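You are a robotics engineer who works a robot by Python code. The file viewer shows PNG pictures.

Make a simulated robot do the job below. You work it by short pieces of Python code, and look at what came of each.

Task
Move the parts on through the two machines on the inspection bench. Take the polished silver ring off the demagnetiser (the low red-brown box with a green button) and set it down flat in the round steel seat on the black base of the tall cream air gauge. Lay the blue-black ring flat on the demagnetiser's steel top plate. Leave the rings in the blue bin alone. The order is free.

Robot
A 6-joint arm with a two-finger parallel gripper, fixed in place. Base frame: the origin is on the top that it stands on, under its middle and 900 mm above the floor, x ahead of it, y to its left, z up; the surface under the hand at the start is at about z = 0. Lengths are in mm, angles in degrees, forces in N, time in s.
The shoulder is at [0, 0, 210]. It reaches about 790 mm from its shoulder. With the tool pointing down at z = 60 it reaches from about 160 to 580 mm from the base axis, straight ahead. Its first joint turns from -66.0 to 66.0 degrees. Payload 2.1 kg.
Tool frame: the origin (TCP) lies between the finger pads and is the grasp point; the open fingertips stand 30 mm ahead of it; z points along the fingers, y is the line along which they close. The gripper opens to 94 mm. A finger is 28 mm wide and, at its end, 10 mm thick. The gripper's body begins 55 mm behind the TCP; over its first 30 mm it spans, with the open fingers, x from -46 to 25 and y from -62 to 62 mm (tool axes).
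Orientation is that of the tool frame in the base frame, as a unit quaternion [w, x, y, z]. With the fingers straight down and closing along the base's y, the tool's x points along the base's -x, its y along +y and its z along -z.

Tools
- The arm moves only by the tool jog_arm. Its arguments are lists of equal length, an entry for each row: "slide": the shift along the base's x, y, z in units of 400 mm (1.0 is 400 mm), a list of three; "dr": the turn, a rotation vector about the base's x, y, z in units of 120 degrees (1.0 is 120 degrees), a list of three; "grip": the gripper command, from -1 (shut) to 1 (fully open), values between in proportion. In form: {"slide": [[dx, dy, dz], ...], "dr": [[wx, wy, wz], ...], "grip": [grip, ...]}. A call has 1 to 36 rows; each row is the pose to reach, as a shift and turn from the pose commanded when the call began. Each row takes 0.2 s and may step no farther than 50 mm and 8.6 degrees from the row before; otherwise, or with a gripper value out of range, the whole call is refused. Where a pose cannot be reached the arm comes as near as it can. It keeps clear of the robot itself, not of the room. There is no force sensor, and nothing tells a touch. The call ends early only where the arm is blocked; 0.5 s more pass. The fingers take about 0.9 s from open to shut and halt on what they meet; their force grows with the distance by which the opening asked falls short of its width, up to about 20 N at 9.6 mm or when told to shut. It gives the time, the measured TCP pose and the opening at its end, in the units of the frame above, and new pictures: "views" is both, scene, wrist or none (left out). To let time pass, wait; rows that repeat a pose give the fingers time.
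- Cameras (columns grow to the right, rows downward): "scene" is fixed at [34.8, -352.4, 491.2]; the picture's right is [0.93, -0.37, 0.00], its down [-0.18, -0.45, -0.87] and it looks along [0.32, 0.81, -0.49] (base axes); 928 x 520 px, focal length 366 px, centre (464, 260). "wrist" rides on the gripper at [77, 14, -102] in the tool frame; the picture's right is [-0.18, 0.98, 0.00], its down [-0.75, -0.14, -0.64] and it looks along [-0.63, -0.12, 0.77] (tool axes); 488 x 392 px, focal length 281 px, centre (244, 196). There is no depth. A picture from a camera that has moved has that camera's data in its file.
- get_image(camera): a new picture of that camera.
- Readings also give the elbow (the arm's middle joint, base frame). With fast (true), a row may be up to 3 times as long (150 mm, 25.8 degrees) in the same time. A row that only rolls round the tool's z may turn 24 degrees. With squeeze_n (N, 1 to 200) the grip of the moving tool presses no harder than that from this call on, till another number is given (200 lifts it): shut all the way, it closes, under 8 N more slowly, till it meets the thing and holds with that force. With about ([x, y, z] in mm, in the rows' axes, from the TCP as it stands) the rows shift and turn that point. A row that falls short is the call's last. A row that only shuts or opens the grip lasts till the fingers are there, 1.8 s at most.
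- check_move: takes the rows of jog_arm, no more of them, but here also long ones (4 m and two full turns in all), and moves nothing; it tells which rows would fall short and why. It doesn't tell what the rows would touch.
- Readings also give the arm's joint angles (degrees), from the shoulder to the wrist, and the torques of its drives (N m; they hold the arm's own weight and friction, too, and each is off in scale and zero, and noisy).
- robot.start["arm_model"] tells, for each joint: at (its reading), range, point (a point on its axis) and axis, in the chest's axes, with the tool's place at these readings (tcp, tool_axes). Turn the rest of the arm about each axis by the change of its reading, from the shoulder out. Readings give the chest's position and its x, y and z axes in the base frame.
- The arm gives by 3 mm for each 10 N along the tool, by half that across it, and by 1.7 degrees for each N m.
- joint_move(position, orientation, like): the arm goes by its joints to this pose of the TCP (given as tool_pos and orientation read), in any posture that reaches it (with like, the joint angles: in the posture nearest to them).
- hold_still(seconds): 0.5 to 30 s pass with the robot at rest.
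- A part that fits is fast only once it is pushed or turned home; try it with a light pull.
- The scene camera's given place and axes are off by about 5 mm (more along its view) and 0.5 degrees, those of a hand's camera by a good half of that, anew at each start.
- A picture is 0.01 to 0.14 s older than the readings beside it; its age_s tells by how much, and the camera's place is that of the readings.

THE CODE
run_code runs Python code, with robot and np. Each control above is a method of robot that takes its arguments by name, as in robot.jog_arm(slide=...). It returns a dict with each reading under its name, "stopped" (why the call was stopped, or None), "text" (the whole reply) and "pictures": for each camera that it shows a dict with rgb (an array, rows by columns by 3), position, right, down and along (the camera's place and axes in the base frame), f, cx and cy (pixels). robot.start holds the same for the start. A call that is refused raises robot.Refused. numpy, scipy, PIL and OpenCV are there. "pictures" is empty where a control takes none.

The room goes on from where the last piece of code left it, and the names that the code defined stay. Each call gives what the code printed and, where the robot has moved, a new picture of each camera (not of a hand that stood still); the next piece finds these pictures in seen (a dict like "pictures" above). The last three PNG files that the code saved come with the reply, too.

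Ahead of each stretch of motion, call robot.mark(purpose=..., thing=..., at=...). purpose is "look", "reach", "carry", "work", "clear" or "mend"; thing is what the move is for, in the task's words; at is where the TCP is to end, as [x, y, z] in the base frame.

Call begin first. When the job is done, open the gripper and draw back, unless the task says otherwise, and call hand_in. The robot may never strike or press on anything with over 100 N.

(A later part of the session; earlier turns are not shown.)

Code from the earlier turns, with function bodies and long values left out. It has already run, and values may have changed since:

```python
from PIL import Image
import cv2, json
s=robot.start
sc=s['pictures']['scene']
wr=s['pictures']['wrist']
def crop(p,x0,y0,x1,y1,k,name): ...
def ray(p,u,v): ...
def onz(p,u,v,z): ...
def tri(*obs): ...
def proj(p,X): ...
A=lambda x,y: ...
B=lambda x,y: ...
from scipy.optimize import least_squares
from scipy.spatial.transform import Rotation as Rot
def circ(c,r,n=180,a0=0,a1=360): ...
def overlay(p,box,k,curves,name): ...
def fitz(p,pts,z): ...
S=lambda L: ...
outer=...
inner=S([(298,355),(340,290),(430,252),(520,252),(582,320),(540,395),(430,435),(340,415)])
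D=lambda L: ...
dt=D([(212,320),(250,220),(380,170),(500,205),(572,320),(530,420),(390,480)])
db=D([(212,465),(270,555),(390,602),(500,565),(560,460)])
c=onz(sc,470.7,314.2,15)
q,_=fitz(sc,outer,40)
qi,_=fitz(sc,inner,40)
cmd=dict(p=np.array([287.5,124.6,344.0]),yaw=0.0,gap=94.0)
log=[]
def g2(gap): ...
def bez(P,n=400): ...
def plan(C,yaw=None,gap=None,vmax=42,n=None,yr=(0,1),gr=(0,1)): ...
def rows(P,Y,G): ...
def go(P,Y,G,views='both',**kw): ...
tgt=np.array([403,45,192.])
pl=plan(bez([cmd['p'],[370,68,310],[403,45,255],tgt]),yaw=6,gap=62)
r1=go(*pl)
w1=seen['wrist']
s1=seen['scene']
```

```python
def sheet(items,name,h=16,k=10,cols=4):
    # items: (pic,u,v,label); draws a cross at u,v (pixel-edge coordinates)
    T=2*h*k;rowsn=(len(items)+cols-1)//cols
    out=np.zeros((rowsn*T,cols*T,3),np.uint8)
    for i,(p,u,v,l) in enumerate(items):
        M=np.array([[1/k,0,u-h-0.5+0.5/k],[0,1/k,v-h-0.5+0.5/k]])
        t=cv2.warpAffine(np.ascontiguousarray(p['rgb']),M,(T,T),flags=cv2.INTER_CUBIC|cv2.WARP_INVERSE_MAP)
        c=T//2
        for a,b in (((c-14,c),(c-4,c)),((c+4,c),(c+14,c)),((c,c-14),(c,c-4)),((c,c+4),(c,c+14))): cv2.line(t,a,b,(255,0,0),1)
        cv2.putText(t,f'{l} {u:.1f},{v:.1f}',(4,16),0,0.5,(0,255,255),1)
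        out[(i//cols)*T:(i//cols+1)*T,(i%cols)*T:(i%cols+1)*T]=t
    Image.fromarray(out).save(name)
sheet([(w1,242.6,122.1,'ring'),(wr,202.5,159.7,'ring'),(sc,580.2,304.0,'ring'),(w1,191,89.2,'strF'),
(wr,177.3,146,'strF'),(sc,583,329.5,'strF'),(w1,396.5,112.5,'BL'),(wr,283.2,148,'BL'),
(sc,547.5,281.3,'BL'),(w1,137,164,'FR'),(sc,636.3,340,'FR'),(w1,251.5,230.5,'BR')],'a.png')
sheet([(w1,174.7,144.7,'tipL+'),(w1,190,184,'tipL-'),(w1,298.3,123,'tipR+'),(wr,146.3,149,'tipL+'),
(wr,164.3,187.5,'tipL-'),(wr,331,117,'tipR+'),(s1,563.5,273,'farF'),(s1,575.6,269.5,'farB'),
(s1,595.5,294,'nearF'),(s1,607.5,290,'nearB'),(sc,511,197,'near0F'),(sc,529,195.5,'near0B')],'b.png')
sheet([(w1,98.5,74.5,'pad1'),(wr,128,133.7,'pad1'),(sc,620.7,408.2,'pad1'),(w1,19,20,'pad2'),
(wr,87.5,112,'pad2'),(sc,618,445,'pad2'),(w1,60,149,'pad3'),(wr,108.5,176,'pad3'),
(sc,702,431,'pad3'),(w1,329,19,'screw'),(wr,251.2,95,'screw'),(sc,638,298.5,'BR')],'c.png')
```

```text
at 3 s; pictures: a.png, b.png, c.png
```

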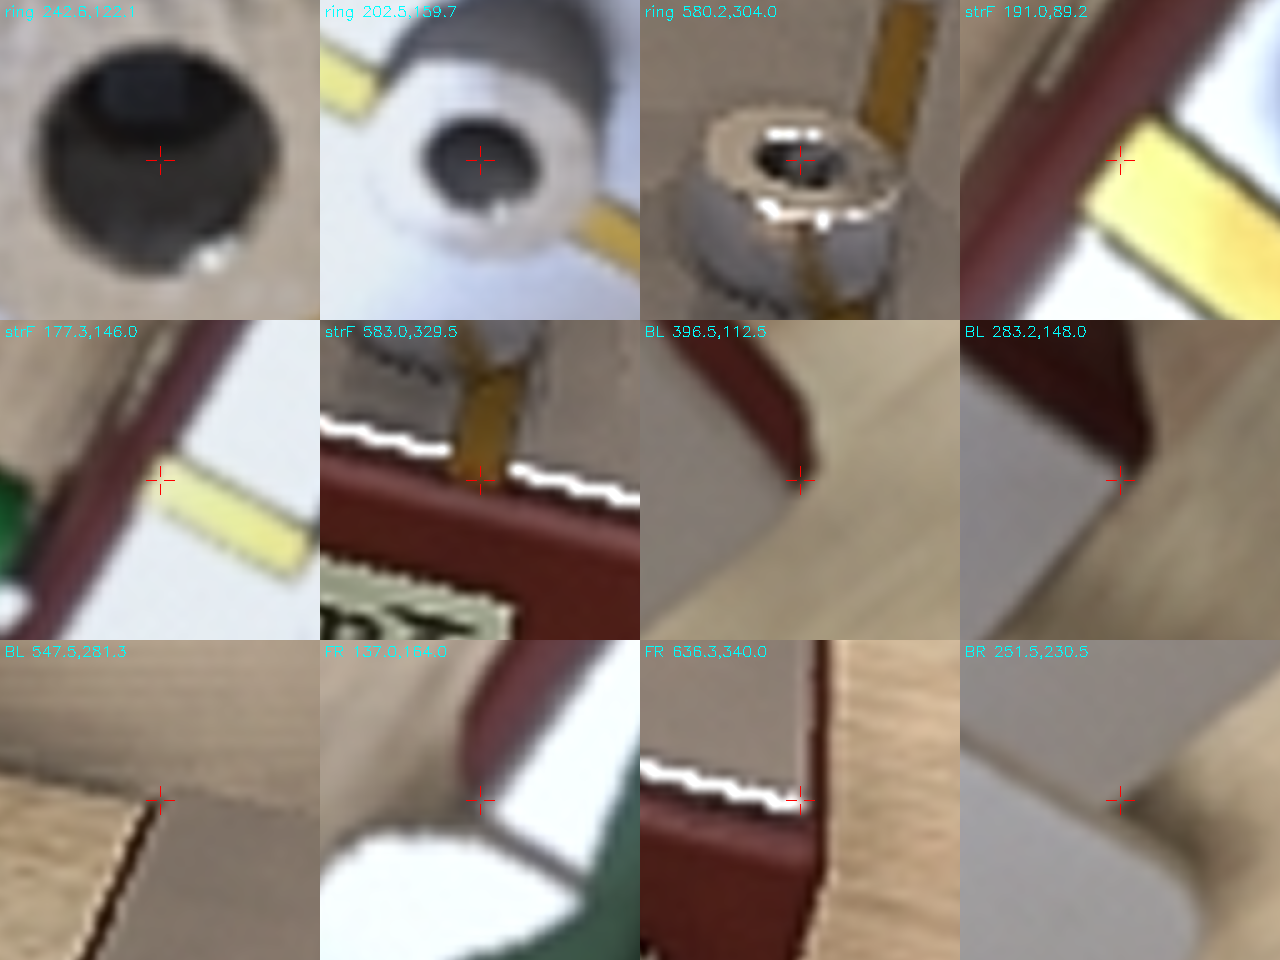

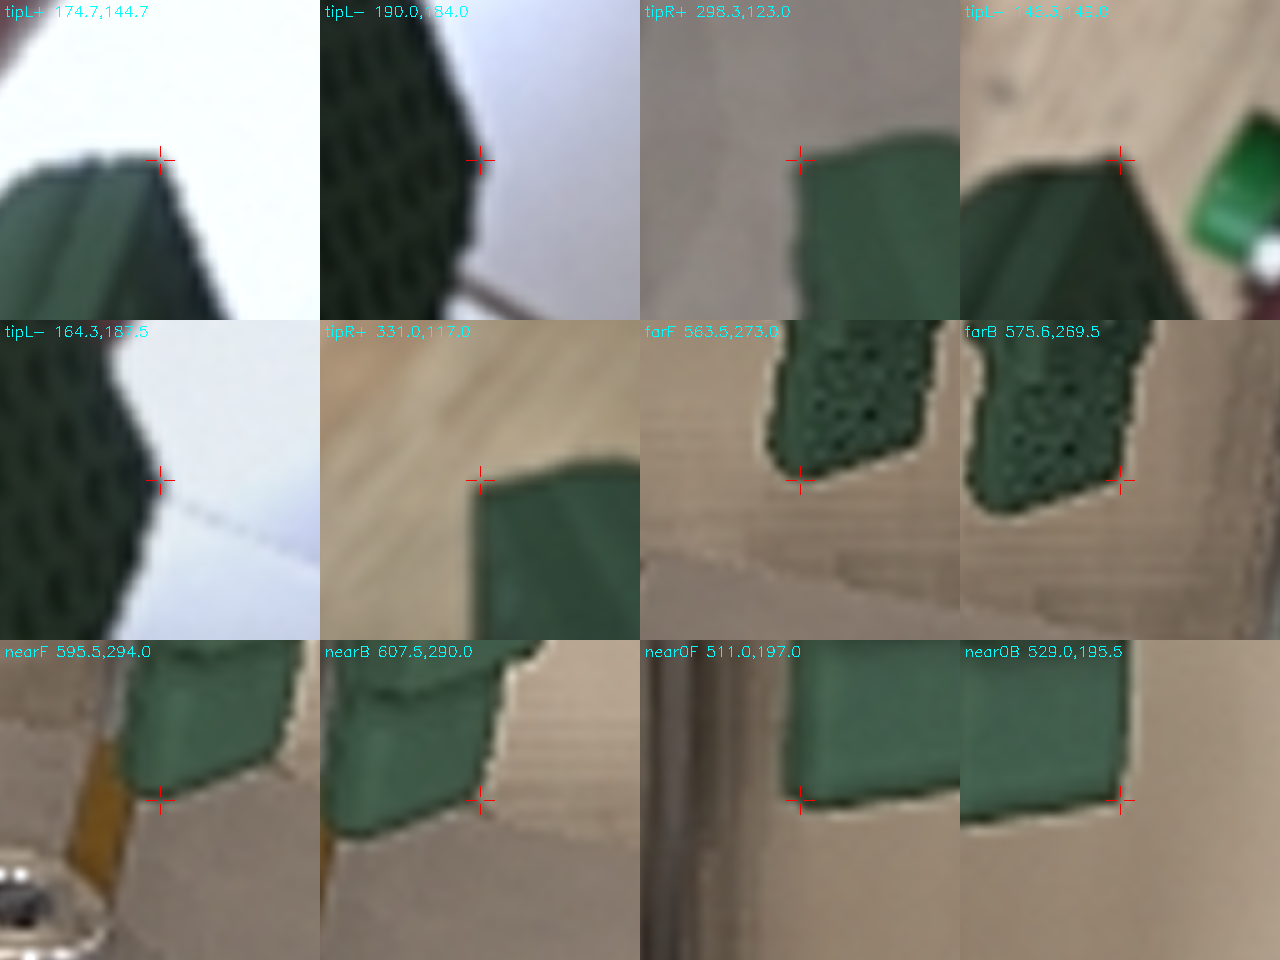

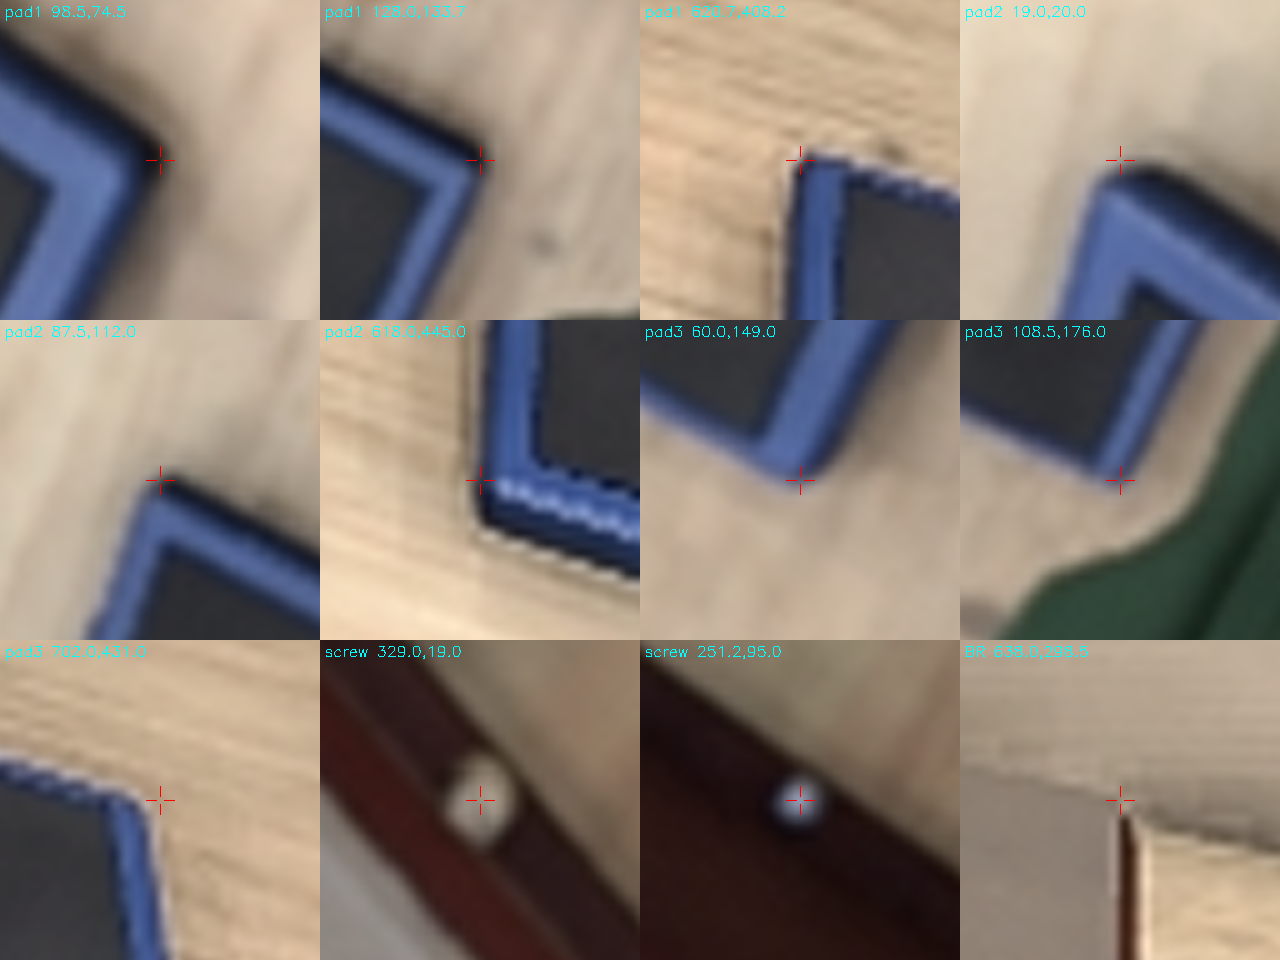

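```python
def camR(p): return np.c_[p['right'],p['down'],p['along']]
def toolpose(r):
    q=r['orientation'];return np.array(r['tool_pos'],float),Rot.from_quat([q[1],q[2],q[3],q[0]]).as_matrix()
for r,p in ((s,wr),(r1,w1)):
    t,R=toolpose(r);print(R.T@(p['position']-t),(R.T@camR(p)).round(4).tolist())
t,R=toolpose(s); Mt=R.T@(wr['position']-t); MR=R.T@camR(wr)
def tool_of(p):
    R=camR(p)@np.linalg.inv(MR); return p['position']-R@Mt,R
def corr(p,d):
    R=camR(p);q=dict(p);q['position']=p['position']+R@d[:3]
    R2=R@Rot.from_rotvec(np.radians(d[3:6])).as_matrix()
    q['right'],q['down'],q['along']=R2.T;return q
PICS={'sc':sc,'w0':wr,'w1':w1}
OBS={ 'ring':[('w1',242.6,122.1),('w0',202.5,159.9),('sc',580.2,304.0)],
 'strF':[('w1',190.8,88.9),('w0',176.9,145.7),('sc',582.8,329.2)],
 'BL':[('w1',396.5,112.5),('w0',283.2,148),('sc',547.5,281.3)],
 'FR':[('w1',138.3,165.2),('sc',636.3,340.3)],
 'BR':[('w1',251.5,231.3),('sc',637.8,299.2)],
 'pad1':[('w1',87.7,77.0),('w0',123.2,136.3),('sc',625.2,410.3)],
 'pad2':[('w1',20.7,31.3),('w0',88.0,118.0),('sc',623.2,442.7)],
 'pad3':[('w1',56.0,145.0),('w0',106.2,173.7),('sc',697.0,431.5)],
 'screw':[('w1',329,19),('w0',251.2,95)],
 'FL':[('w0',206.7,97.5),('sc',533.7,315.7)]}
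# finger tip inner corners: (pic, side y, side x, gap, u, v)
TIPS=[('w1',-1,1,62.3,174.9,144.5),('w1',-1,-1,62.3,190.3,184),('w1',1,1,62.3,298,123.2),
      ('w0',-1,1,93.9,146.3,149),('w0',-1,-1,93.9,164.3,187.5),('w0',1,1,93.9,330.5,117.5)]
STIPS=[('w1',1,1,62.3,0,564,273),('w1',1,-1,62.3,0,575.6,269.3),('w1',-1,1,62.3,9,594.5,294.2),('w1',-1,-1,62.3,9,607.3,290),
       ('w0',-1,1,93.9,9,511,197.8),('w0',-1,-1,93.9,9,529,195.8)]
W=lambda L:[(205+x/12,75+y/12) for x,y in L]
ringout=W([(160,545),(195,390),(470,268),(600,305),(700,415),(745,540),(700,690),(610,775),(455,822),(290,775),(190,655)])
ringbot=W([(215,320),(270,230),(460,148),(560,175),(660,255)])
names=list(OBS)
def unpack(x):
    ds,dw=x[:6],x[6:12];ex=x[12:18];X=x[18:18+3*len(names)].reshape(-1,3);dp=x[18+3*len(names):].reshape(-1,6)
    cams={};i=0
    for k,p in PICS.items():
        if k=='sc': cams[k]=corr(p,ds)
        else: cams[k]=corr(corr(p,dp[i]),dw);i+=1
    return ds,dw,ex,dict(zip(names,X)),dp,cams
def cres(cam,pts,c,r):
    P=np.array([onz(cam,u,v,c[2]) for u,v in pts]); return (np.linalg.norm(P[:,:2]-c[:2],axis=1)-r)
def res(x):
    ds,dw,ex,X,dp,cams=unpack(x);hw,tz,dg,rr,hh,zt=ex
    o=[ds[:3]/[4,4,6],ds[3:]/0.4,dw[:3]/2.5,dw[3:]/0.25,(dp/[.3,.3,.3,.07,.07,.07]).ravel(),[(hw-12)/3,(tz-30)/0.7,dg/0.7,(rr-17)/0.3,(hh-18)/3,zt/3]]
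    for n in names:
        for k,u,v in OBS[n]: o.append((proj(cams[k],X[n])-[u,v])/0.5)
    for k,sy,sx,g,u,v in TIPS:
        t,R=tool_of(PICS[k]);o.append((proj(corr(PICS[k],dw),t+R@[sx*hw,sy*(g/2+dg),tz])-[u,v])/0.7)
    for k,sy,sx,g,th,u,v in STIPS:
        t,R=tool_of(PICS[k]);o.append((proj(cams['sc'],t+R@[sx*hw,sy*(g/2+th),tz])-[u,v])/0.8)
    o.append(cres(cams['w1'],ringout,X['ring'],rr)/0.4)
    o.append(cres(cams['w1'],ringbot,X['ring']-[0,0,hh],rr)/0.6)
    zp=X['ring'][2]-hh
    o.append([(X[n][2]-zp)/1.0 for n in ('strF','BL','FR','BR','FL')])
    return np.concatenate([np.ravel(a) for a in o])
X0=[tri(*[(PICS[k],u,v) for k,u,v in OBS[n]])[0] for n in names]
x0=np.r_[np.zeros(12),12,30,0,17,18,0,np.ravel(X0),np.zeros(12)]
sol=least_squares(res,x0,loss='soft_l1')
ds,dw,ex,X,dp,cams=unpack(sol.x)
sd=np.sqrt(np.diag(np.linalg.inv(sol.jac.T@sol.jac)))
print('ds',ds,'dw',dw,'ex',ex,'rms',np.sqrt(np.mean(sol.fun**2)))
for i,n in enumerate(names): print(n,X[n],X0[i],sd[18+3*i:21+3*i])
print(sol.fun.round(1))
t,R=tool_of(w1);print('ring in tool',R.T@(X['ring']-t))
for z in (0,5,10): print('dark',z,fitz(cams['sc'],db,z),fitz(cams['sc'],dt,z+18))
print(fitz(cams['sc'],outer,40))
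```

```text
[  76.03   13.95 -102.1 ] [[-0.1819, -0.754, -0.6313], [0.9833, -0.1386, -0.1178], [0.0013, -0.6422, 0.7666]]
[  75.79   12.93 -101.  ] [[-0.184, -0.7543, -0.6304], [0.9829, -0.1401, -0.1191], [0.0015, -0.6414, 0.7671]]
ds [ -2.41   8.67 -11.78  -0.06   0.16   0.6 ] dw [ 3.12 -4.02 -0.23  0.   -0.2  -0.04] ex [13.28 29.84  0.69 16.89 19.24  0.  ] rms 0.6642456025822077
ring [410.38  42.89 106.11] [404.56  43.46 124.78] [0.9  0.49 1.62]
strF [391.55   7.3   86.28] [388.58   9.38 102.22] [0.88 0.65 1.59]
BL [421.88 157.61  86.58] [417.75 153.48 101.26] [1.05 1.02 1.58]
FR [450.95 -50.59  87.62] [444.87 -45.69 105.32] [1.11 0.85 1.54]
BR [543.23  39.92  85.8 ] [529.11  38.4  105.48] [1.9  0.91 1.93]
pad1 [ 396.89 -105.44   10.4 ] [394.89 -98.61  28.17] [1.19 1.12 1.98]
pad2 [ 354.97 -146.62   10.54] [ 355.24 -138.61   27.11] [1.19 1.3  2.02]
pad3 [ 465.09 -173.62   10.55] [ 460.49 -163.82   28.16] [1.58 1.4  2.2 ]
screw [370.02 121.1    2.31] [373.52 119.2    2.72] [1.17 1.01 2.95]
FL [332.15  68.66  87.07] [330.39  69.29 103.15] [1.07 0.86 1.52]
[-0.6  2.2 -2.  -0.2  0.4  1.5  1.2 -1.6 -0.1  0.  -0.8 -0.2 -0.2  0.
  0.  -0.1 -0.3 -0.4  0.3 -0.1 -0.1  0.1  0.1  0.1  0.4 -0.2  1.  -0.4
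  0.4  0.   0.1 -0.6  0.1  0.3  0.6  2.1  0.1  0.  -0.4 -0.4  0.3 -0.9
  0.1  0.1 -0.2 -1.9  1.2 -1.1  0.2 -0.2  0.3  0.4 -0.4  0.1 -0.3 -1.4
 -0.  -0.1  0.1  0.2 -0.   0.  -0.  -0.   0.1 -0.4  0.3 -0.1 -0.   0.2
 -0.1  1.4 -1.   0.6  0.   0.  -0.  -0.   0.   0.6 -0.9  0.5 -0.1 -0.7
  0.  -0.2 -0.1  0.2 -0.  -0.3  0.3  0.3  0.1  0.5  0.1  0.7  0.2  0.7
  0.2  0.  -0.5 -0.3  0.3 -0.1 -1.8 -0.6 -0.   1.8  0.6  0.7 -0.9  0.2
 -0.1 -0.3  0.4  0.2 -0.8 -1.4 -0.8  0.2 -0.3 -0.8 -0.6 -0.3  0.7 -1.1
  0.2]
ring in tool [-5.57  0.21 83.31]
dark 0 (array([211.2 , -43.86,  16.66]), np.float64(0.28213451127979994)) (array([211.13, -44.02,  16.82]), np.float64(0.6128644941502479))
dark 5 (array([209.32, -47.14,  16.49]), np.float64(0.27925176674940744)) (array([209.18, -47.43,  16.64]), np.float64(0.6063633406559745))
dark 10 (array([207.44, -50.42,  16.32]), np.float64(0.2763690214066621)) (array([207.23, -50.83,  16.47]), np.float64(0.5998621847381056))
(array([127.94, 144.76,  34.88]), np.float64(0.3966345670796869))
at 3 s; pictures: none, as the robot has not moved
```

```python
g=robot.get_image(camera='wrist');print(g['text'])
w1b=g['pictures']['wrist'];print({a:b for a,b in w1b.items() if a!='rgb'})
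print(np.abs(w1b['rgb'].astype(int)-w1['rgb']).mean())
sheet([(w1b,242.6,122.1,'ring'),(w1,242.6,122.1,'ring'),(w1b,396.5,112.5,'BL'),(w1,396.5,112.5,'BL')],'a.png')
crop(s1,320,370,440,515,7,'b.png')
```

```text
taken
{'position': array([328. ,  48.6, 291.6]), 'right': array([ 0.08,  1.  , -0.  ]), 'down': array([ 0.76, -0.06,  0.64]), 'along': array([ 0.64, -0.06, -0.77]), 'f': 281.4, 'cx': 244.0, 'cy': 196.0, 'age_s': 0.049}
4.556934454109513
at 3 s; pictures: a.png, b.png
```

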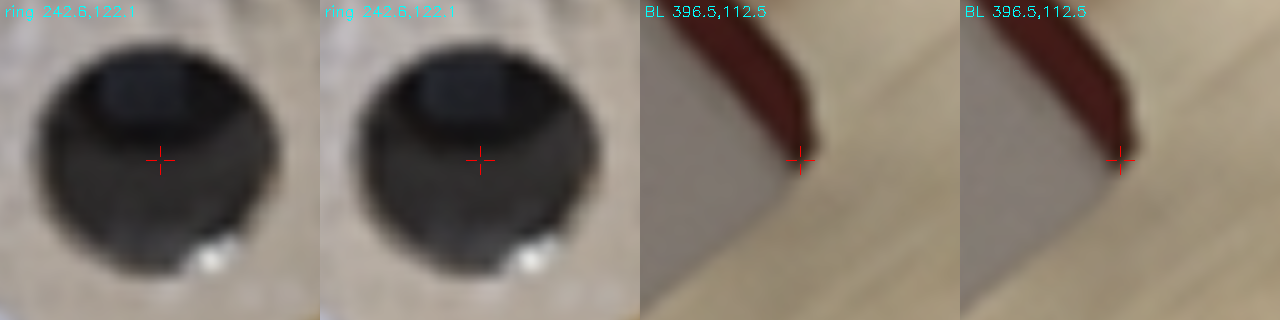

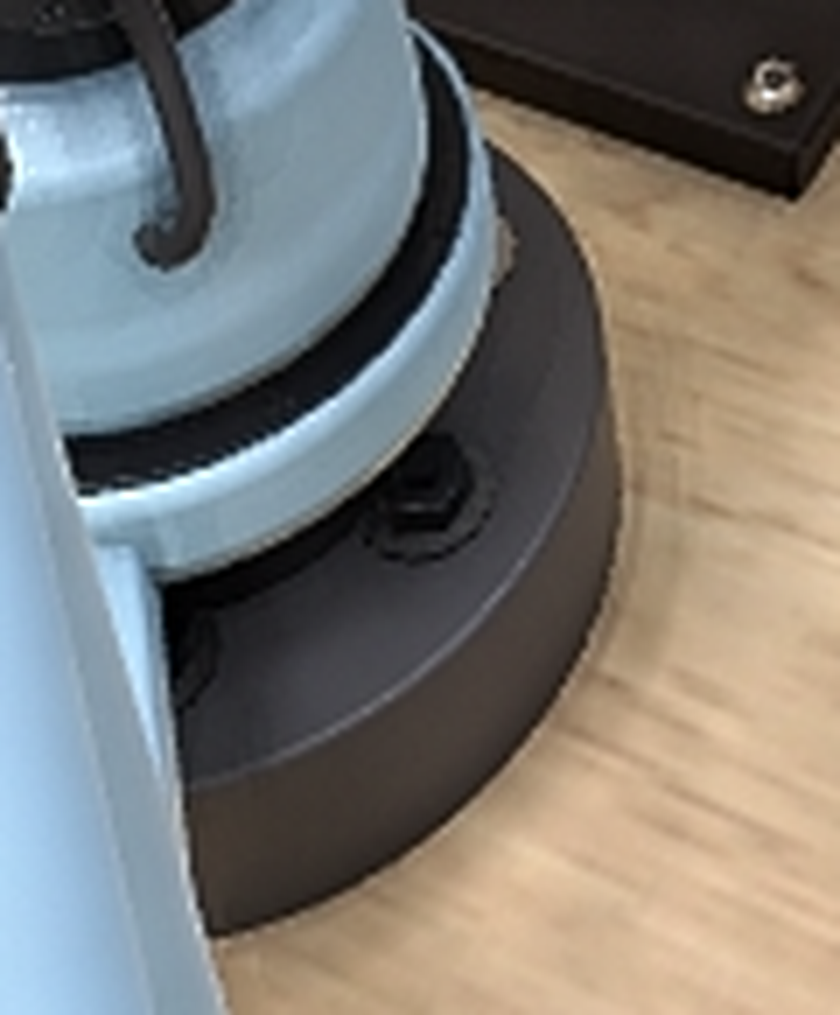

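```python
Bs=lambda L:[(320+x/7,370+y/7) for x,y in L]
bb=Bs([(220,938),(330,905),(430,845),(520,755),(585,655),(617,570)])
bt=Bs([(190,787),(320,738),(430,662),(520,560),(575,465),(602,370),(592,270),(555,195),(505,150)])
for cam in (sc,cams['sc']):
    print(fitz(cam,bb,0),[np.hypot(*onz(cam,u,v,0)[:2]).round(1) for u,v in bb])
    for z in (30,35,40): print(z,fitz(cam,bt,z))
print(R@(R.T@(X['ring']-t)-[0,0,23.4]))
```

```text
(array([10.12, 10.48, 77.41]), np.float64(0.37682386044404836)) [np.float64(65.5), np.float64(68.9), np.float64(72.2), np.float64(75.5), np.float64(79.7), np.float64(83.4)]
30 (array([ 6.85, 26.03, 81.76]), np.float64(0.8310524312842773))
35 (array([ 7.15, 21.93, 80.88]), np.float64(0.8220428412186322))
40 (array([ 7.45, 17.82, 79.99]), np.float64(0.8130330993253096))
(array([ 1.98, -2.32, 76.81]), np.float64(0.37118536456681284)) [np.float64(78.5), np.float64(79.6), np.float64(79.9), np.float64(79.5), np.float64(79.6), np.float64(79.9)]
30 (array([-0.97, 13.22, 81.22]), np.float64(0.799897920137326))
35 (array([-0.67,  9.1 , 80.34]), np.float64(0.7911912605599127))
40 (array([-0.36,  4.98, 79.46]), np.float64(0.7824845458415552))
[  5.47   0.75 -59.91]
at 3 s; pictures: none, as the robot has not moved
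```

```python
tgt=cmd['p']+[5.5,0.75,-59.9]
robot.mark(purpose='reach',thing='polished silver ring',at=tgt.round(1).tolist())
pl=plan(bez([cmd['p'],cmd['p']+[5.5,0.75,-20],tgt+[0,0,20],tgt]),gap=48,n=5)
r2=go(*pl);print(cmd)
w2=r2['pictures']['wrist'];s2=r2['pictures']['scene']
crop(w2,170,90,330,220,7,'a.png');crop(s2,550,265,620,335,13,'b.png')
```

```text
t: 4.4
tool_pos: [410.7, 47.4, 131.4]
orientation: [0.0, -0.05, 0.999, 0.0]
finger_gap: 52.4
joint angles: [-6.4, 21.5, 0.0, 117.4, 0.0, 90.0, 0.6]
joint torques: [-0.27, -8.02, 0.24, -5.97, 0.04, -0.08, 0.03]
elbow: [91.6, 10.1, 442.6]
joints allow a turn about the tool's z of: [170.0, -170.0]
chest position: [-0.1, 0.3, 210.9]
chest axes: [[1.0, 0.0, 0.0], [0.0, 1.0, 0.0], [0.0, 0.0, 1.0]]
{'p': array([408.5 ,  45.75, 132.1 ]), 'yaw': 6.0, 'gap': 48.0}
at 4 s; pictures: scene, wrist, a.png, b.png
```

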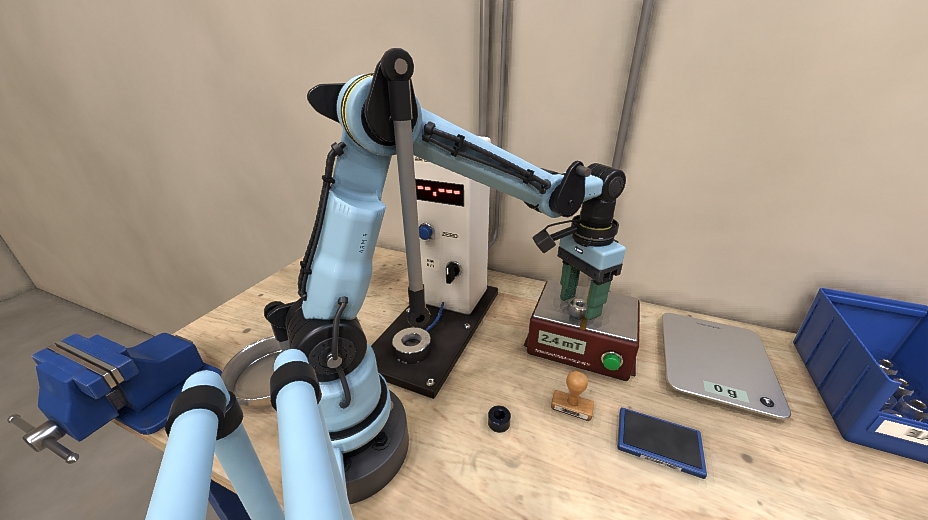

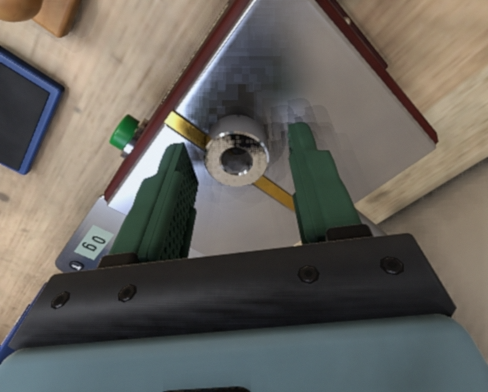

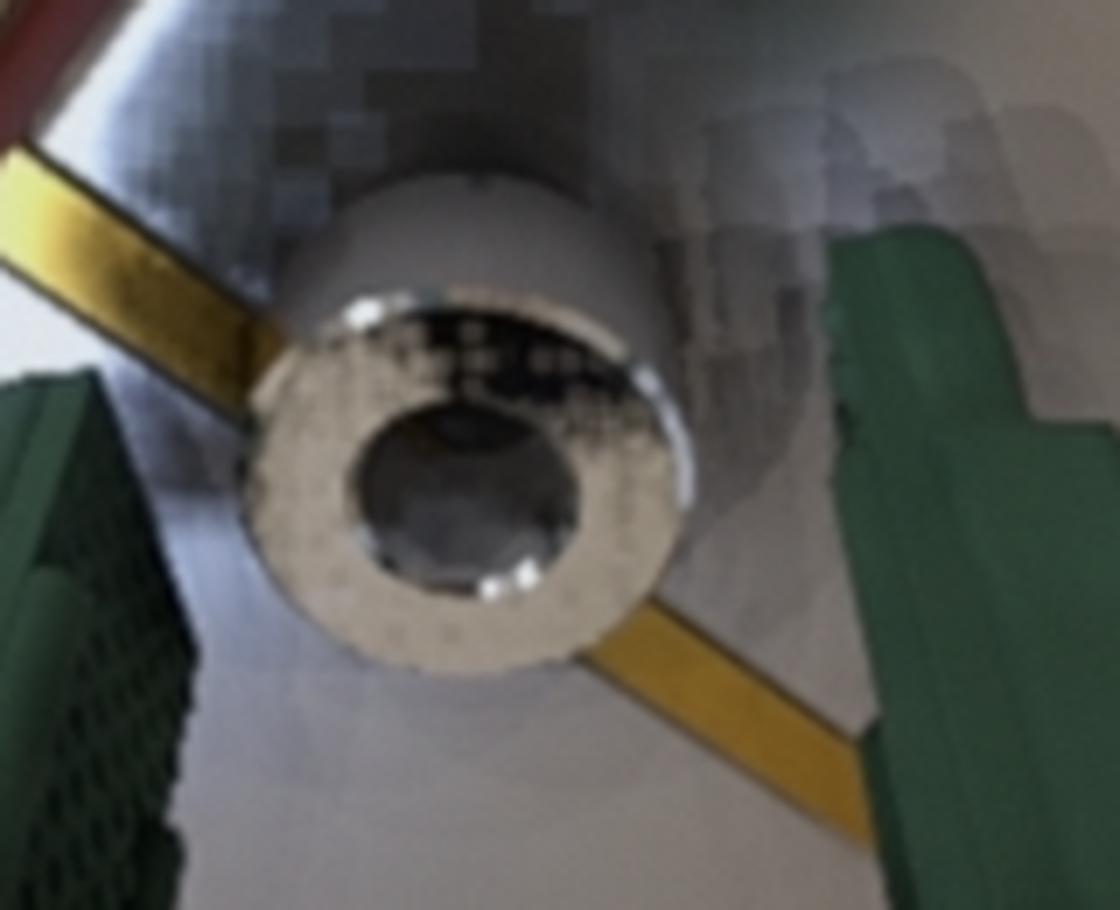

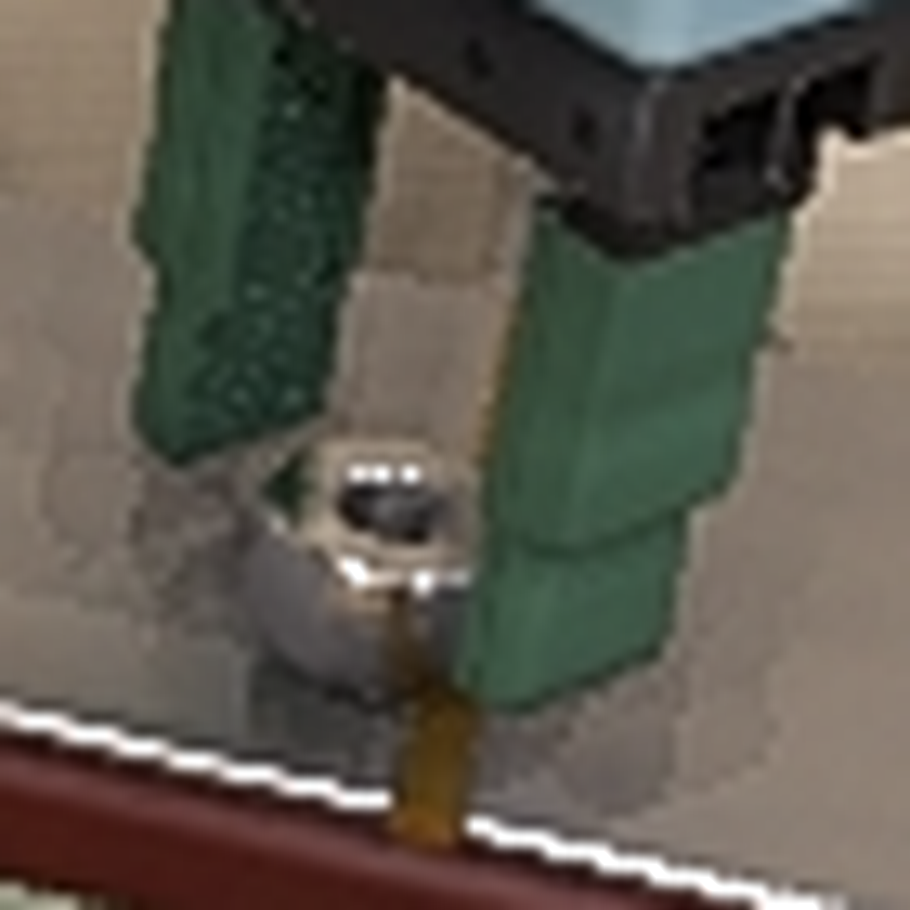

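```python
g=robot.get_image(camera='wrist');w2b=g['pictures']['wrist']
print(tool_of(w2)[0],tool_of(w2b)[0],tool_of(w1)[0])
c2=corr(w2b,dw)
it=[(w2b,*proj(c2,X[n]),n) for n in ('ring','strF','BL','FR','BR','pad1','pad3','screw')]
it+=[(w2b,183.5,143,'L+'),(w2b,198.3,183,'L-'),(w2b,288,124.5,'R+'),(w2,183.5,143,'L+')]
sheet(it,'a.png')
crop(w2b,195,105,280,195,11,'b.png')
```

```text
[409.23  45.05 132.63] [409.23  45.05 132.63] [404.93  42.14 189.44]
at 4 s; pictures: a.png, b.png
```

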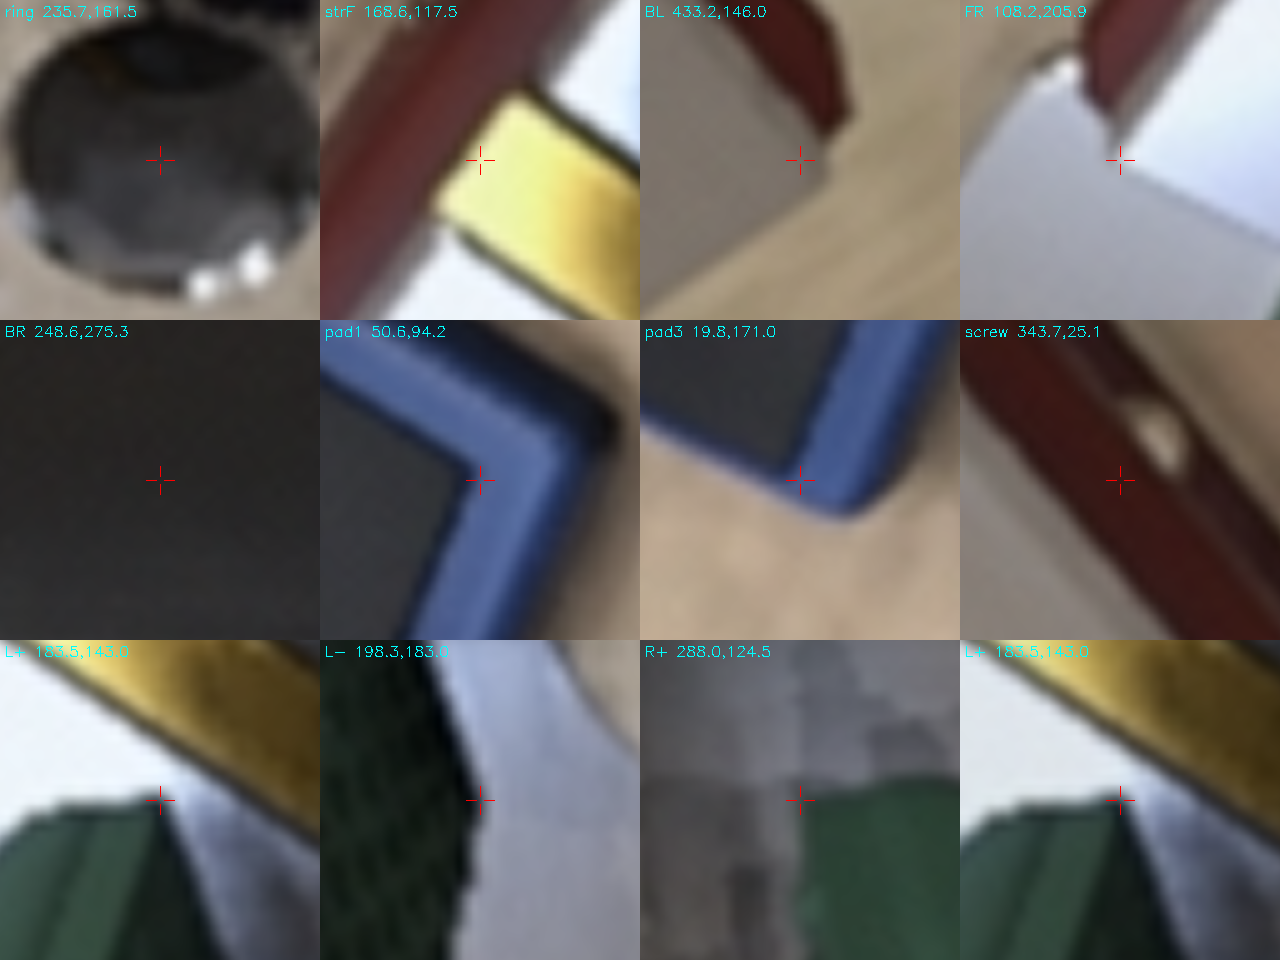

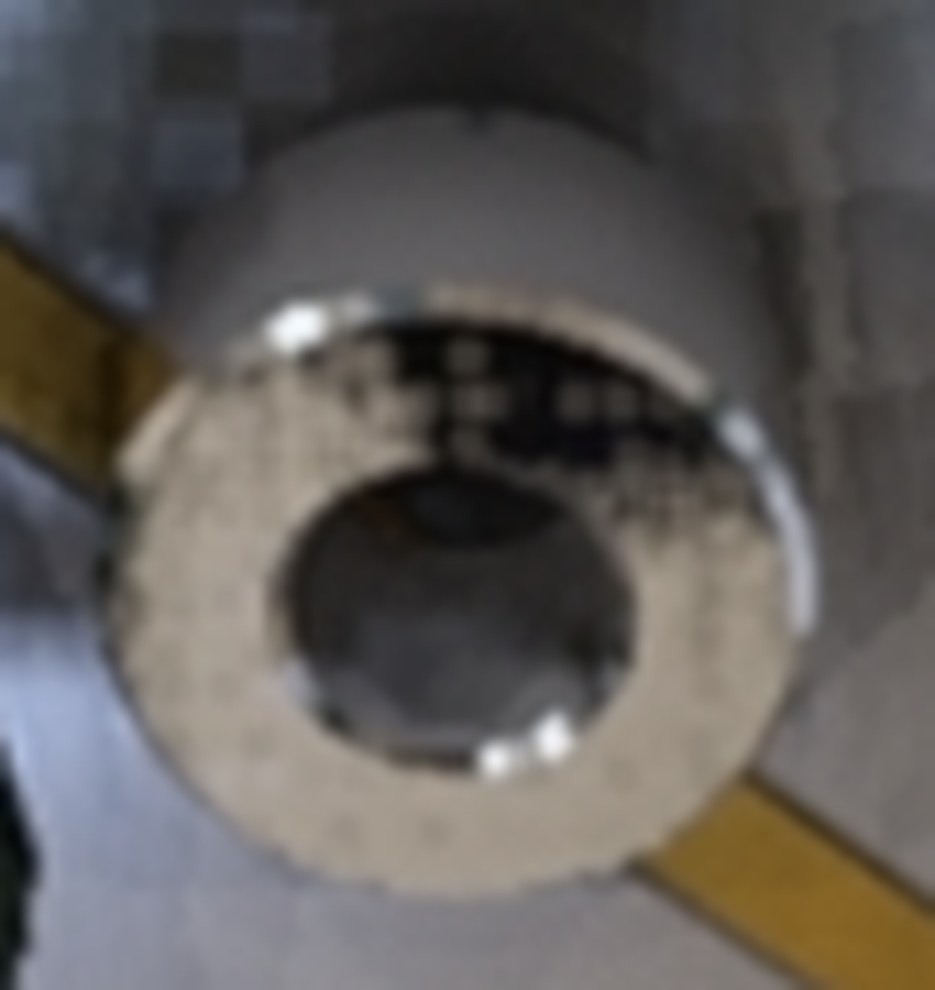

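```python
Mt=np.array([76.6,14.0,-101.8])
VIEWS={}
def addview(k,r,p,c):
    R=camR(p)@np.linalg.inv(MR); u_,_,v_=np.linalg.svd(R);R=u_@v_
    tc=p['position']-R@Mt
    t=0.25*tc+0.25*np.array(r['tool_pos'])+0.5*np.array(c)
    VIEWS[k]=dict(t=t,R=R,p=p);print(k,t,tc,r['tool_pos'],c)
addview('w0',s,wr,[287.5,124.6,344.0]);addview('w1',r1,w1,[403,45,192]);addview('w2',r2,w2b,cmd['p'])
def wcam(k,dw,dp):
    V=VIEWS[k];t=V['t']+dp[:3];R=Rot.from_rotvec(np.radians(dp[3:])).as_matrix()@V['R']
    q=dict(V['p']);q['position']=t+R@Mt;q['right'],q['down'],q['along']=(R@MR).T
    return corr(q,dw),t,R
OBS['BL']=[('w1',397,114),('w0',283.2,148.6),('sc',547.5,281.3),('w2',436.2,148.3)]
OBS['strF'].append(('w2',168.3,117.0));OBS['FR'].append(('w2',107.3,205.3));OBS['pad1'].append(('w2',49.8,92.7));OBS['pad3'].append(('w2',18.8,170.0))
OBS['screw'].append(('w2',346.7,21.2))
OBS['ring']=[o for o in OBS['ring'] if o[0]!='w1']
TIPS+=[('w2',-1,1,52.4,183.6,142.5),('w2',-1,-1,52.4,198.5,183.2),('w2',1,1,52.4,288,124.0)]
STIPS+=[('w2',1,1,52.4,0,550+178/13,265+467/13),('w2',1,-1,52.4,0,550+325/13,265+412/13),('w2',-1,1,52.4,9,550+510/13,265+715/13),('w2',-1,-1,52.4,9,550+665/13,265+657/13)]
W2=lambda L:[(195+x/11,105+y/11) for x,y in L]
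# circles: (view, points, object, dz, radius key)
hole1=W([(308,560),(350,465),(450,427),(550,462),(598,555),(565,645),(440,705),(350,660)])
hole2=W2([(272,610),(320,510),(455,462),(580,505),(637,610),(600,710),(450,773),(325,725)])
out2=W2([(112,490),(105,620),(170,770),(290,862),(460,900),(620,868),(750,765),(818,600),(780,455),(640,330),(470,283),(330,298),(190,378)])
bot2=W2([(255,170),(360,118),(470,103),(590,128),(690,195)])
bb_=bb
def build(extra=None,NE=0,e0=()):
    names=list(OBS);vk=list(VIEWS);n0=19
    def unpack(x):
        ds,dw,ex=x[:6],x[6:12],x[12:n0];X=dict(zip(names,x[n0:n0+3*len(names)].reshape(-1,3)))
        dp=x[n0+3*len(names):n0+3*len(names)+6*len(vk)].reshape(-1,6);E=x[len(x)-NE:]
        cams={'sc':corr(sc,ds)};T={}
        for k,d in zip(vk,dp): c,t,R=wcam(k,dw,d);cams[k]=c;T[k]=(t,R)
        return ds,dw,ex,X,dp,cams,T,E
    def res(x):
        ds,dw,ex,X,dp,cams,T,E=unpack(x);hw,tz,dg,rr,hh,rh,rb=ex
        o=[ds[:3]/[5,5,9],ds[3:]/0.5,dw[:3]/3,dw[3:]/0.3,(dp/[.7,.7,.7,.1,.1,.1]).ravel(),[(hw-13)/3,(tz-30)/0.5,dg/0.7,(rr-17)/0.2,(hh-19)/3]]
        for n in names:
            for k,u,v in OBS[n]: o.append((proj(cams[k],X[n])-[u,v])/0.5)
        for k,sy,sx,g,u,v in TIPS:
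            t,R=T[k];o.append((proj(cams[k],t+R@[sx*hw,sy*(g/2+dg),tz])-[u,v])/0.7)
        for k,sy,sx,g,th,u,v in STIPS:
            t,R=T[k];o.append((proj(cams['sc'],t+R@[sx*hw,sy*(g/2+th),tz])-[u,v])/0.7)
        c=X['ring']
        for k,pts,dz,r_,sg in (('w1',ringout,-0.8,rr,.4),('w1',ringbot,-hh+0.8,rr,.6),('w1',hole1,0,rh,.4),('w2',out2,-0.8,rr,.3),('w2',bot2,-hh+0.8,rr,.4),('w2',hole2,0,rh,.3)):
            o.append(cres(cams[k],pts,c+[0,0,dz],r_)/sg)
        o.append(cres(cams['sc'],bb_,np.zeros(3),rb)/1.0)
        o.append([(X[n][2]-(c[2]-hh))/1.0 for n in ('strF','BL','FR','BR','FL')])
        if extra: o+=extra(cams,T,E,ex,X)
        return np.concatenate([np.ravel(a) for a in o])
    cm={'sc':corr(sc,ds)};cm.update({k:wcam(k,dw,np.zeros(6))[0] for k in vk})
    X0=[tri(*[(cm[k],u,v) for k,u,v in OBS[n]])[0] for n in names]
    x0=np.r_[ds,dw,13,30,0,17,19,8.5,80,np.ravel(X0),np.zeros(6*len(vk)),e0]
    sol=least_squares(res,x0,loss='soft_l1')
    return sol,unpack(sol.x)
sol,(ds,dw,ex,X,dp,cams,T,E)=build()
print('ds',ds,'dw',dw,'ex',ex,'rms',np.sqrt(np.mean(sol.fun**2)));print(dp)
for n in X: print(n,X[n])
t,R=T['w2'];print('tool',t,'ring in tool',R.T@(X['ring']-t))
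print('dark',fitz(cams['sc'],db,0.8),fitz(cams['sc'],dt,19))
print(fitz(cams['sc'],outer,40))
c=X['ring']
overlay(cams['w2'],(195,105,280,195),11,[circ(c-[0,0,.8],ex[3]),circ(c,ex[5]),circ(c-[0,0,ex[4]-.8],ex[3]),circ(c-[0,0,ex[4]-.8],ex[5]-.8)],'a.png')
```

```text
w0 [287.59 124.59 343.88] [287.97 124.55 343.9 ] [287.4, 124.6, 343.6] [287.5, 124.6, 344.0]
w1 [404.05  43.86 191.08] [405.51  42.15 189.73] [404.7, 43.3, 190.6] [403, 45, 192]
w2 [409.38  45.99 132.13] [409.81  45.06 132.92] [410.7, 47.4, 131.4] [408.5   45.75 132.1 ]
ds [ -1.55   9.81 -11.66   0.15  -0.05   0.61] dw [ 3.05 -3.24  0.32  0.13 -0.15 -0.08] ex [13.37 29.96  0.66 16.93 20.29  8.51 78.05] rms 0.6338241122281553
[[-0.16  0.22  0.16 -0.01  0.01  0.02]
 [-0.23 -0.2  -0.35  0.05  0.03 -0.01]
 [ 0.19 -0.07  0.14 -0.06 -0.02  0.02]]
ring [408.7   44.37 108.76]
strF [390.41   8.83  88.02]
BL [421.64 158.65  88.69]
FR [449.47 -48.89  88.71]
BR [541.09  41.53  87.26]
pad1 [ 395.61 -103.64   11.47]
pad2 [ 353.73 -144.9    11.74]
pad3 [ 463.53 -171.54   11.51]
screw [367.4  121.89   7.07]
FL [331.01  69.64  88.65]
tool [409.57  45.92 132.27] ring in tool [ 1.01 -1.47 23.51]
dark (array([210.38, -42.33,  16.63]), np.float64(0.27983204157015606)) (array([210.25, -42.67,  16.82]), np.float64(0.6055393376896774))
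(array([127.02, 147.55,  35.05]), np.float64(0.47281672955723764))
at 4 s; pictures: a.png
```

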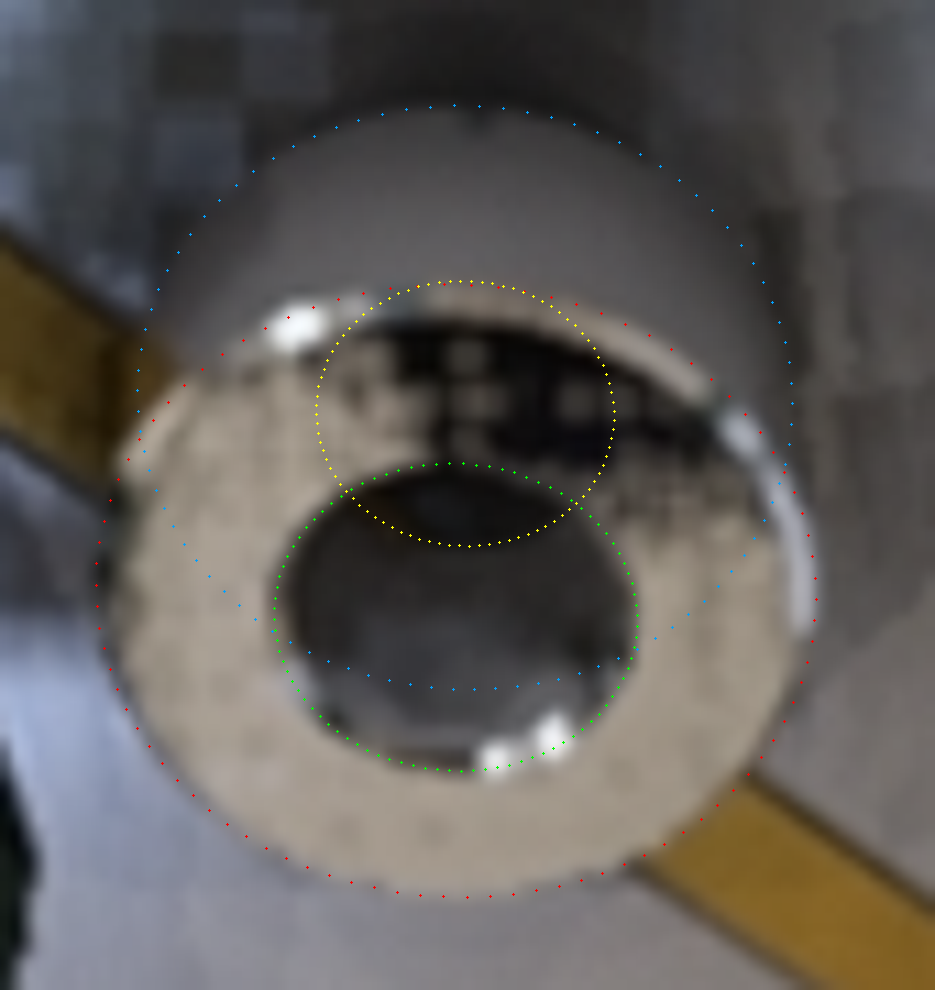

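```python
robot.mark(purpose='reach',thing='polished silver ring',at=cmd['p'].round(1).tolist())
r3=go(np.array([cmd['p']]),[cmd['yaw']],[0.0])
w3=r3['pictures']['wrist'];s3=r3['pictures']['scene']
crop(w3,195,105,290,195,11,'a.png');crop(s3,550,265,620,335,13,'b.png')
```

```text
t: 5.0
tool_pos: [410.7, 47.4, 131.4]
orientation: [0.0, -0.05, 0.999, 0.0]
finger_gap: 33.0
joint angles: [-6.4, 21.5, 0.0, 117.3, 0.0, 90.0, 0.6]
joint torques: [-0.11, -8.3, 0.16, -6.12, -0.04, -0.08, 0.05]
elbow: [91.6, 10.1, 442.6]
joints allow a turn about the tool's z of: [170.0, -170.0]
chest position: [-0.1, 0.3, 210.9]
chest axes: [[1.0, 0.0, 0.0], [0.0, 1.0, 0.0], [0.0, 0.0, 1.0]]
at 5 s; pictures: scene, wrist, a.png, b.png
```

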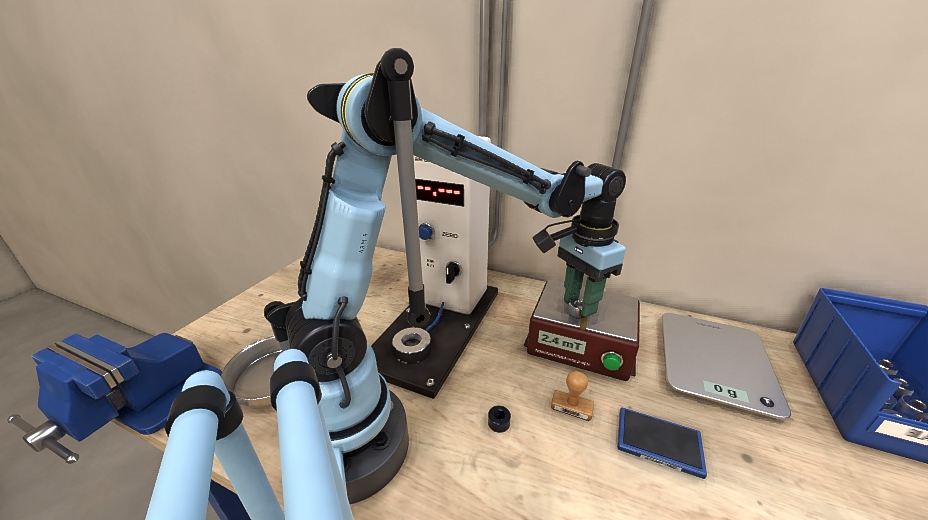

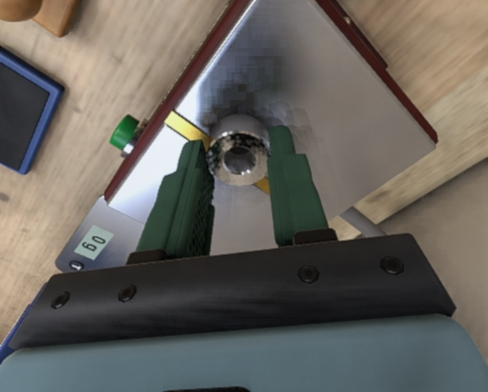

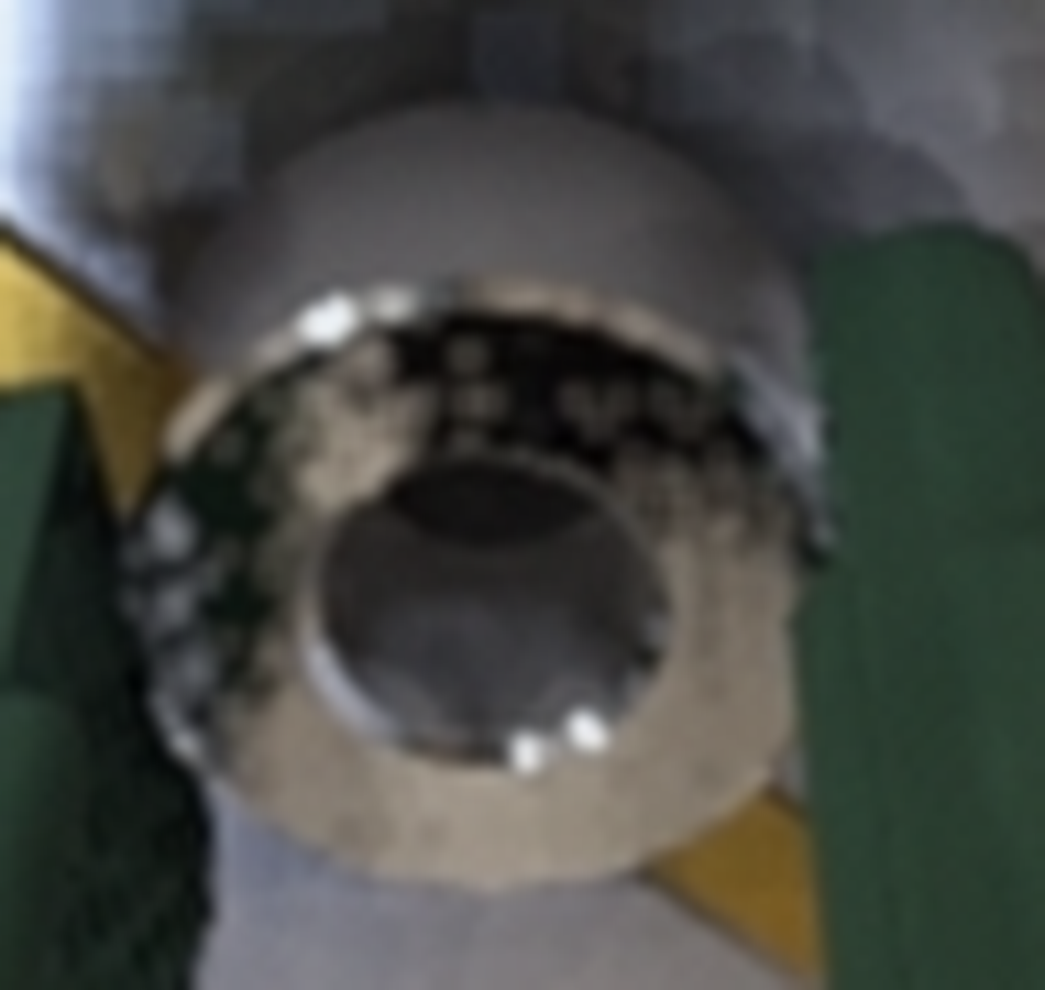

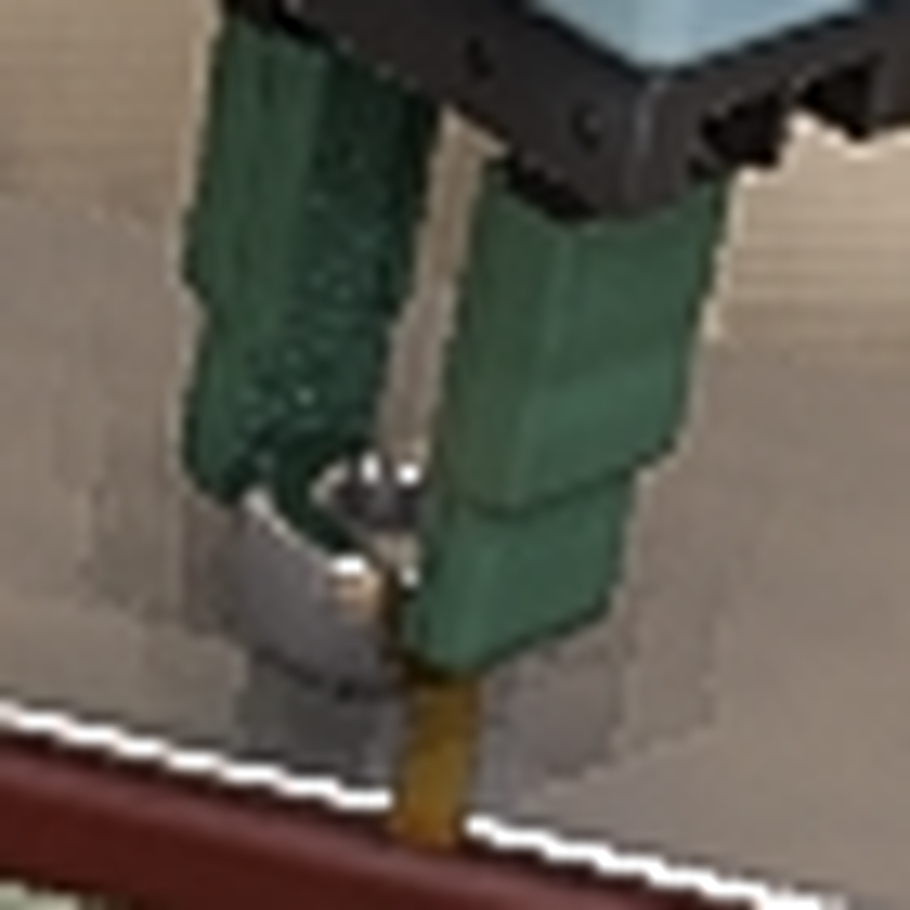

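```python
csc=cams['sc']
col=[onz(csc,u,v,15)[:2] for u,v in ((420,302),(470.7,314.2),(487,287.5))];print(col)
def colclear(P,Y):
    E_=np.r_[np.linspace(col[0],col[1],40),np.linspace(col[1],col[2],40)];o=[]
    for p,y in zip(P,Y):
        a=np.radians(y);d=E_-p[:2];rad=d@[np.cos(a),np.sin(a)];tn=d@[-np.sin(a),np.cos(a)]
        o.append(np.hypot(np.maximum(np.maximum(rad-46,-100-rad),0),np.maximum(np.abs(tn)-62,0)).min())
    return np.round(o)
p0=cmd['p'];tgt=np.array([141,164,142.])
pl=plan(bez([p0,p0+[0,0,65],p0+[-10,0,60],[260,40,185],[175,115,175],tgt]),yaw=49,vmax=40,yr=(0.1,1))
print(np.c_[pl[0],pl[1],colclear(pl[0],pl[1])]);print(robot.check_move(**rows(*pl))['text'])
```

```text
[array([181.49, 289.7 ]), array([268.16, 205.67]), array([343.28, 285.22])]
[[408.46  45.75 137.89   6.   114.  ]
 [407.31  45.74 153.95   6.   114.  ]
 [396.    45.99 175.     7.68 113.  ]
 [366.72  48.54 184.18  12.01 112.  ]
 [331.43  54.47 185.27  16.99 101.  ]
 [294.07  64.05 183.11  22.36  79.  ]
 [257.03  77.35 179.07  27.86  52.  ]
 [222.58  93.95 173.58  33.23  53.  ]
 [192.84 112.72 166.85  38.21  65.  ]
 [169.44 131.74 159.15  42.54  72.  ]
 [153.22 148.37 151.23  45.96  75.  ]
 [143.99 159.84 144.69  48.2   71.  ]
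 [141.   164.   142.    49.    69.  ]]
every row is in reach
at 5 s; pictures: scene, wrist
```

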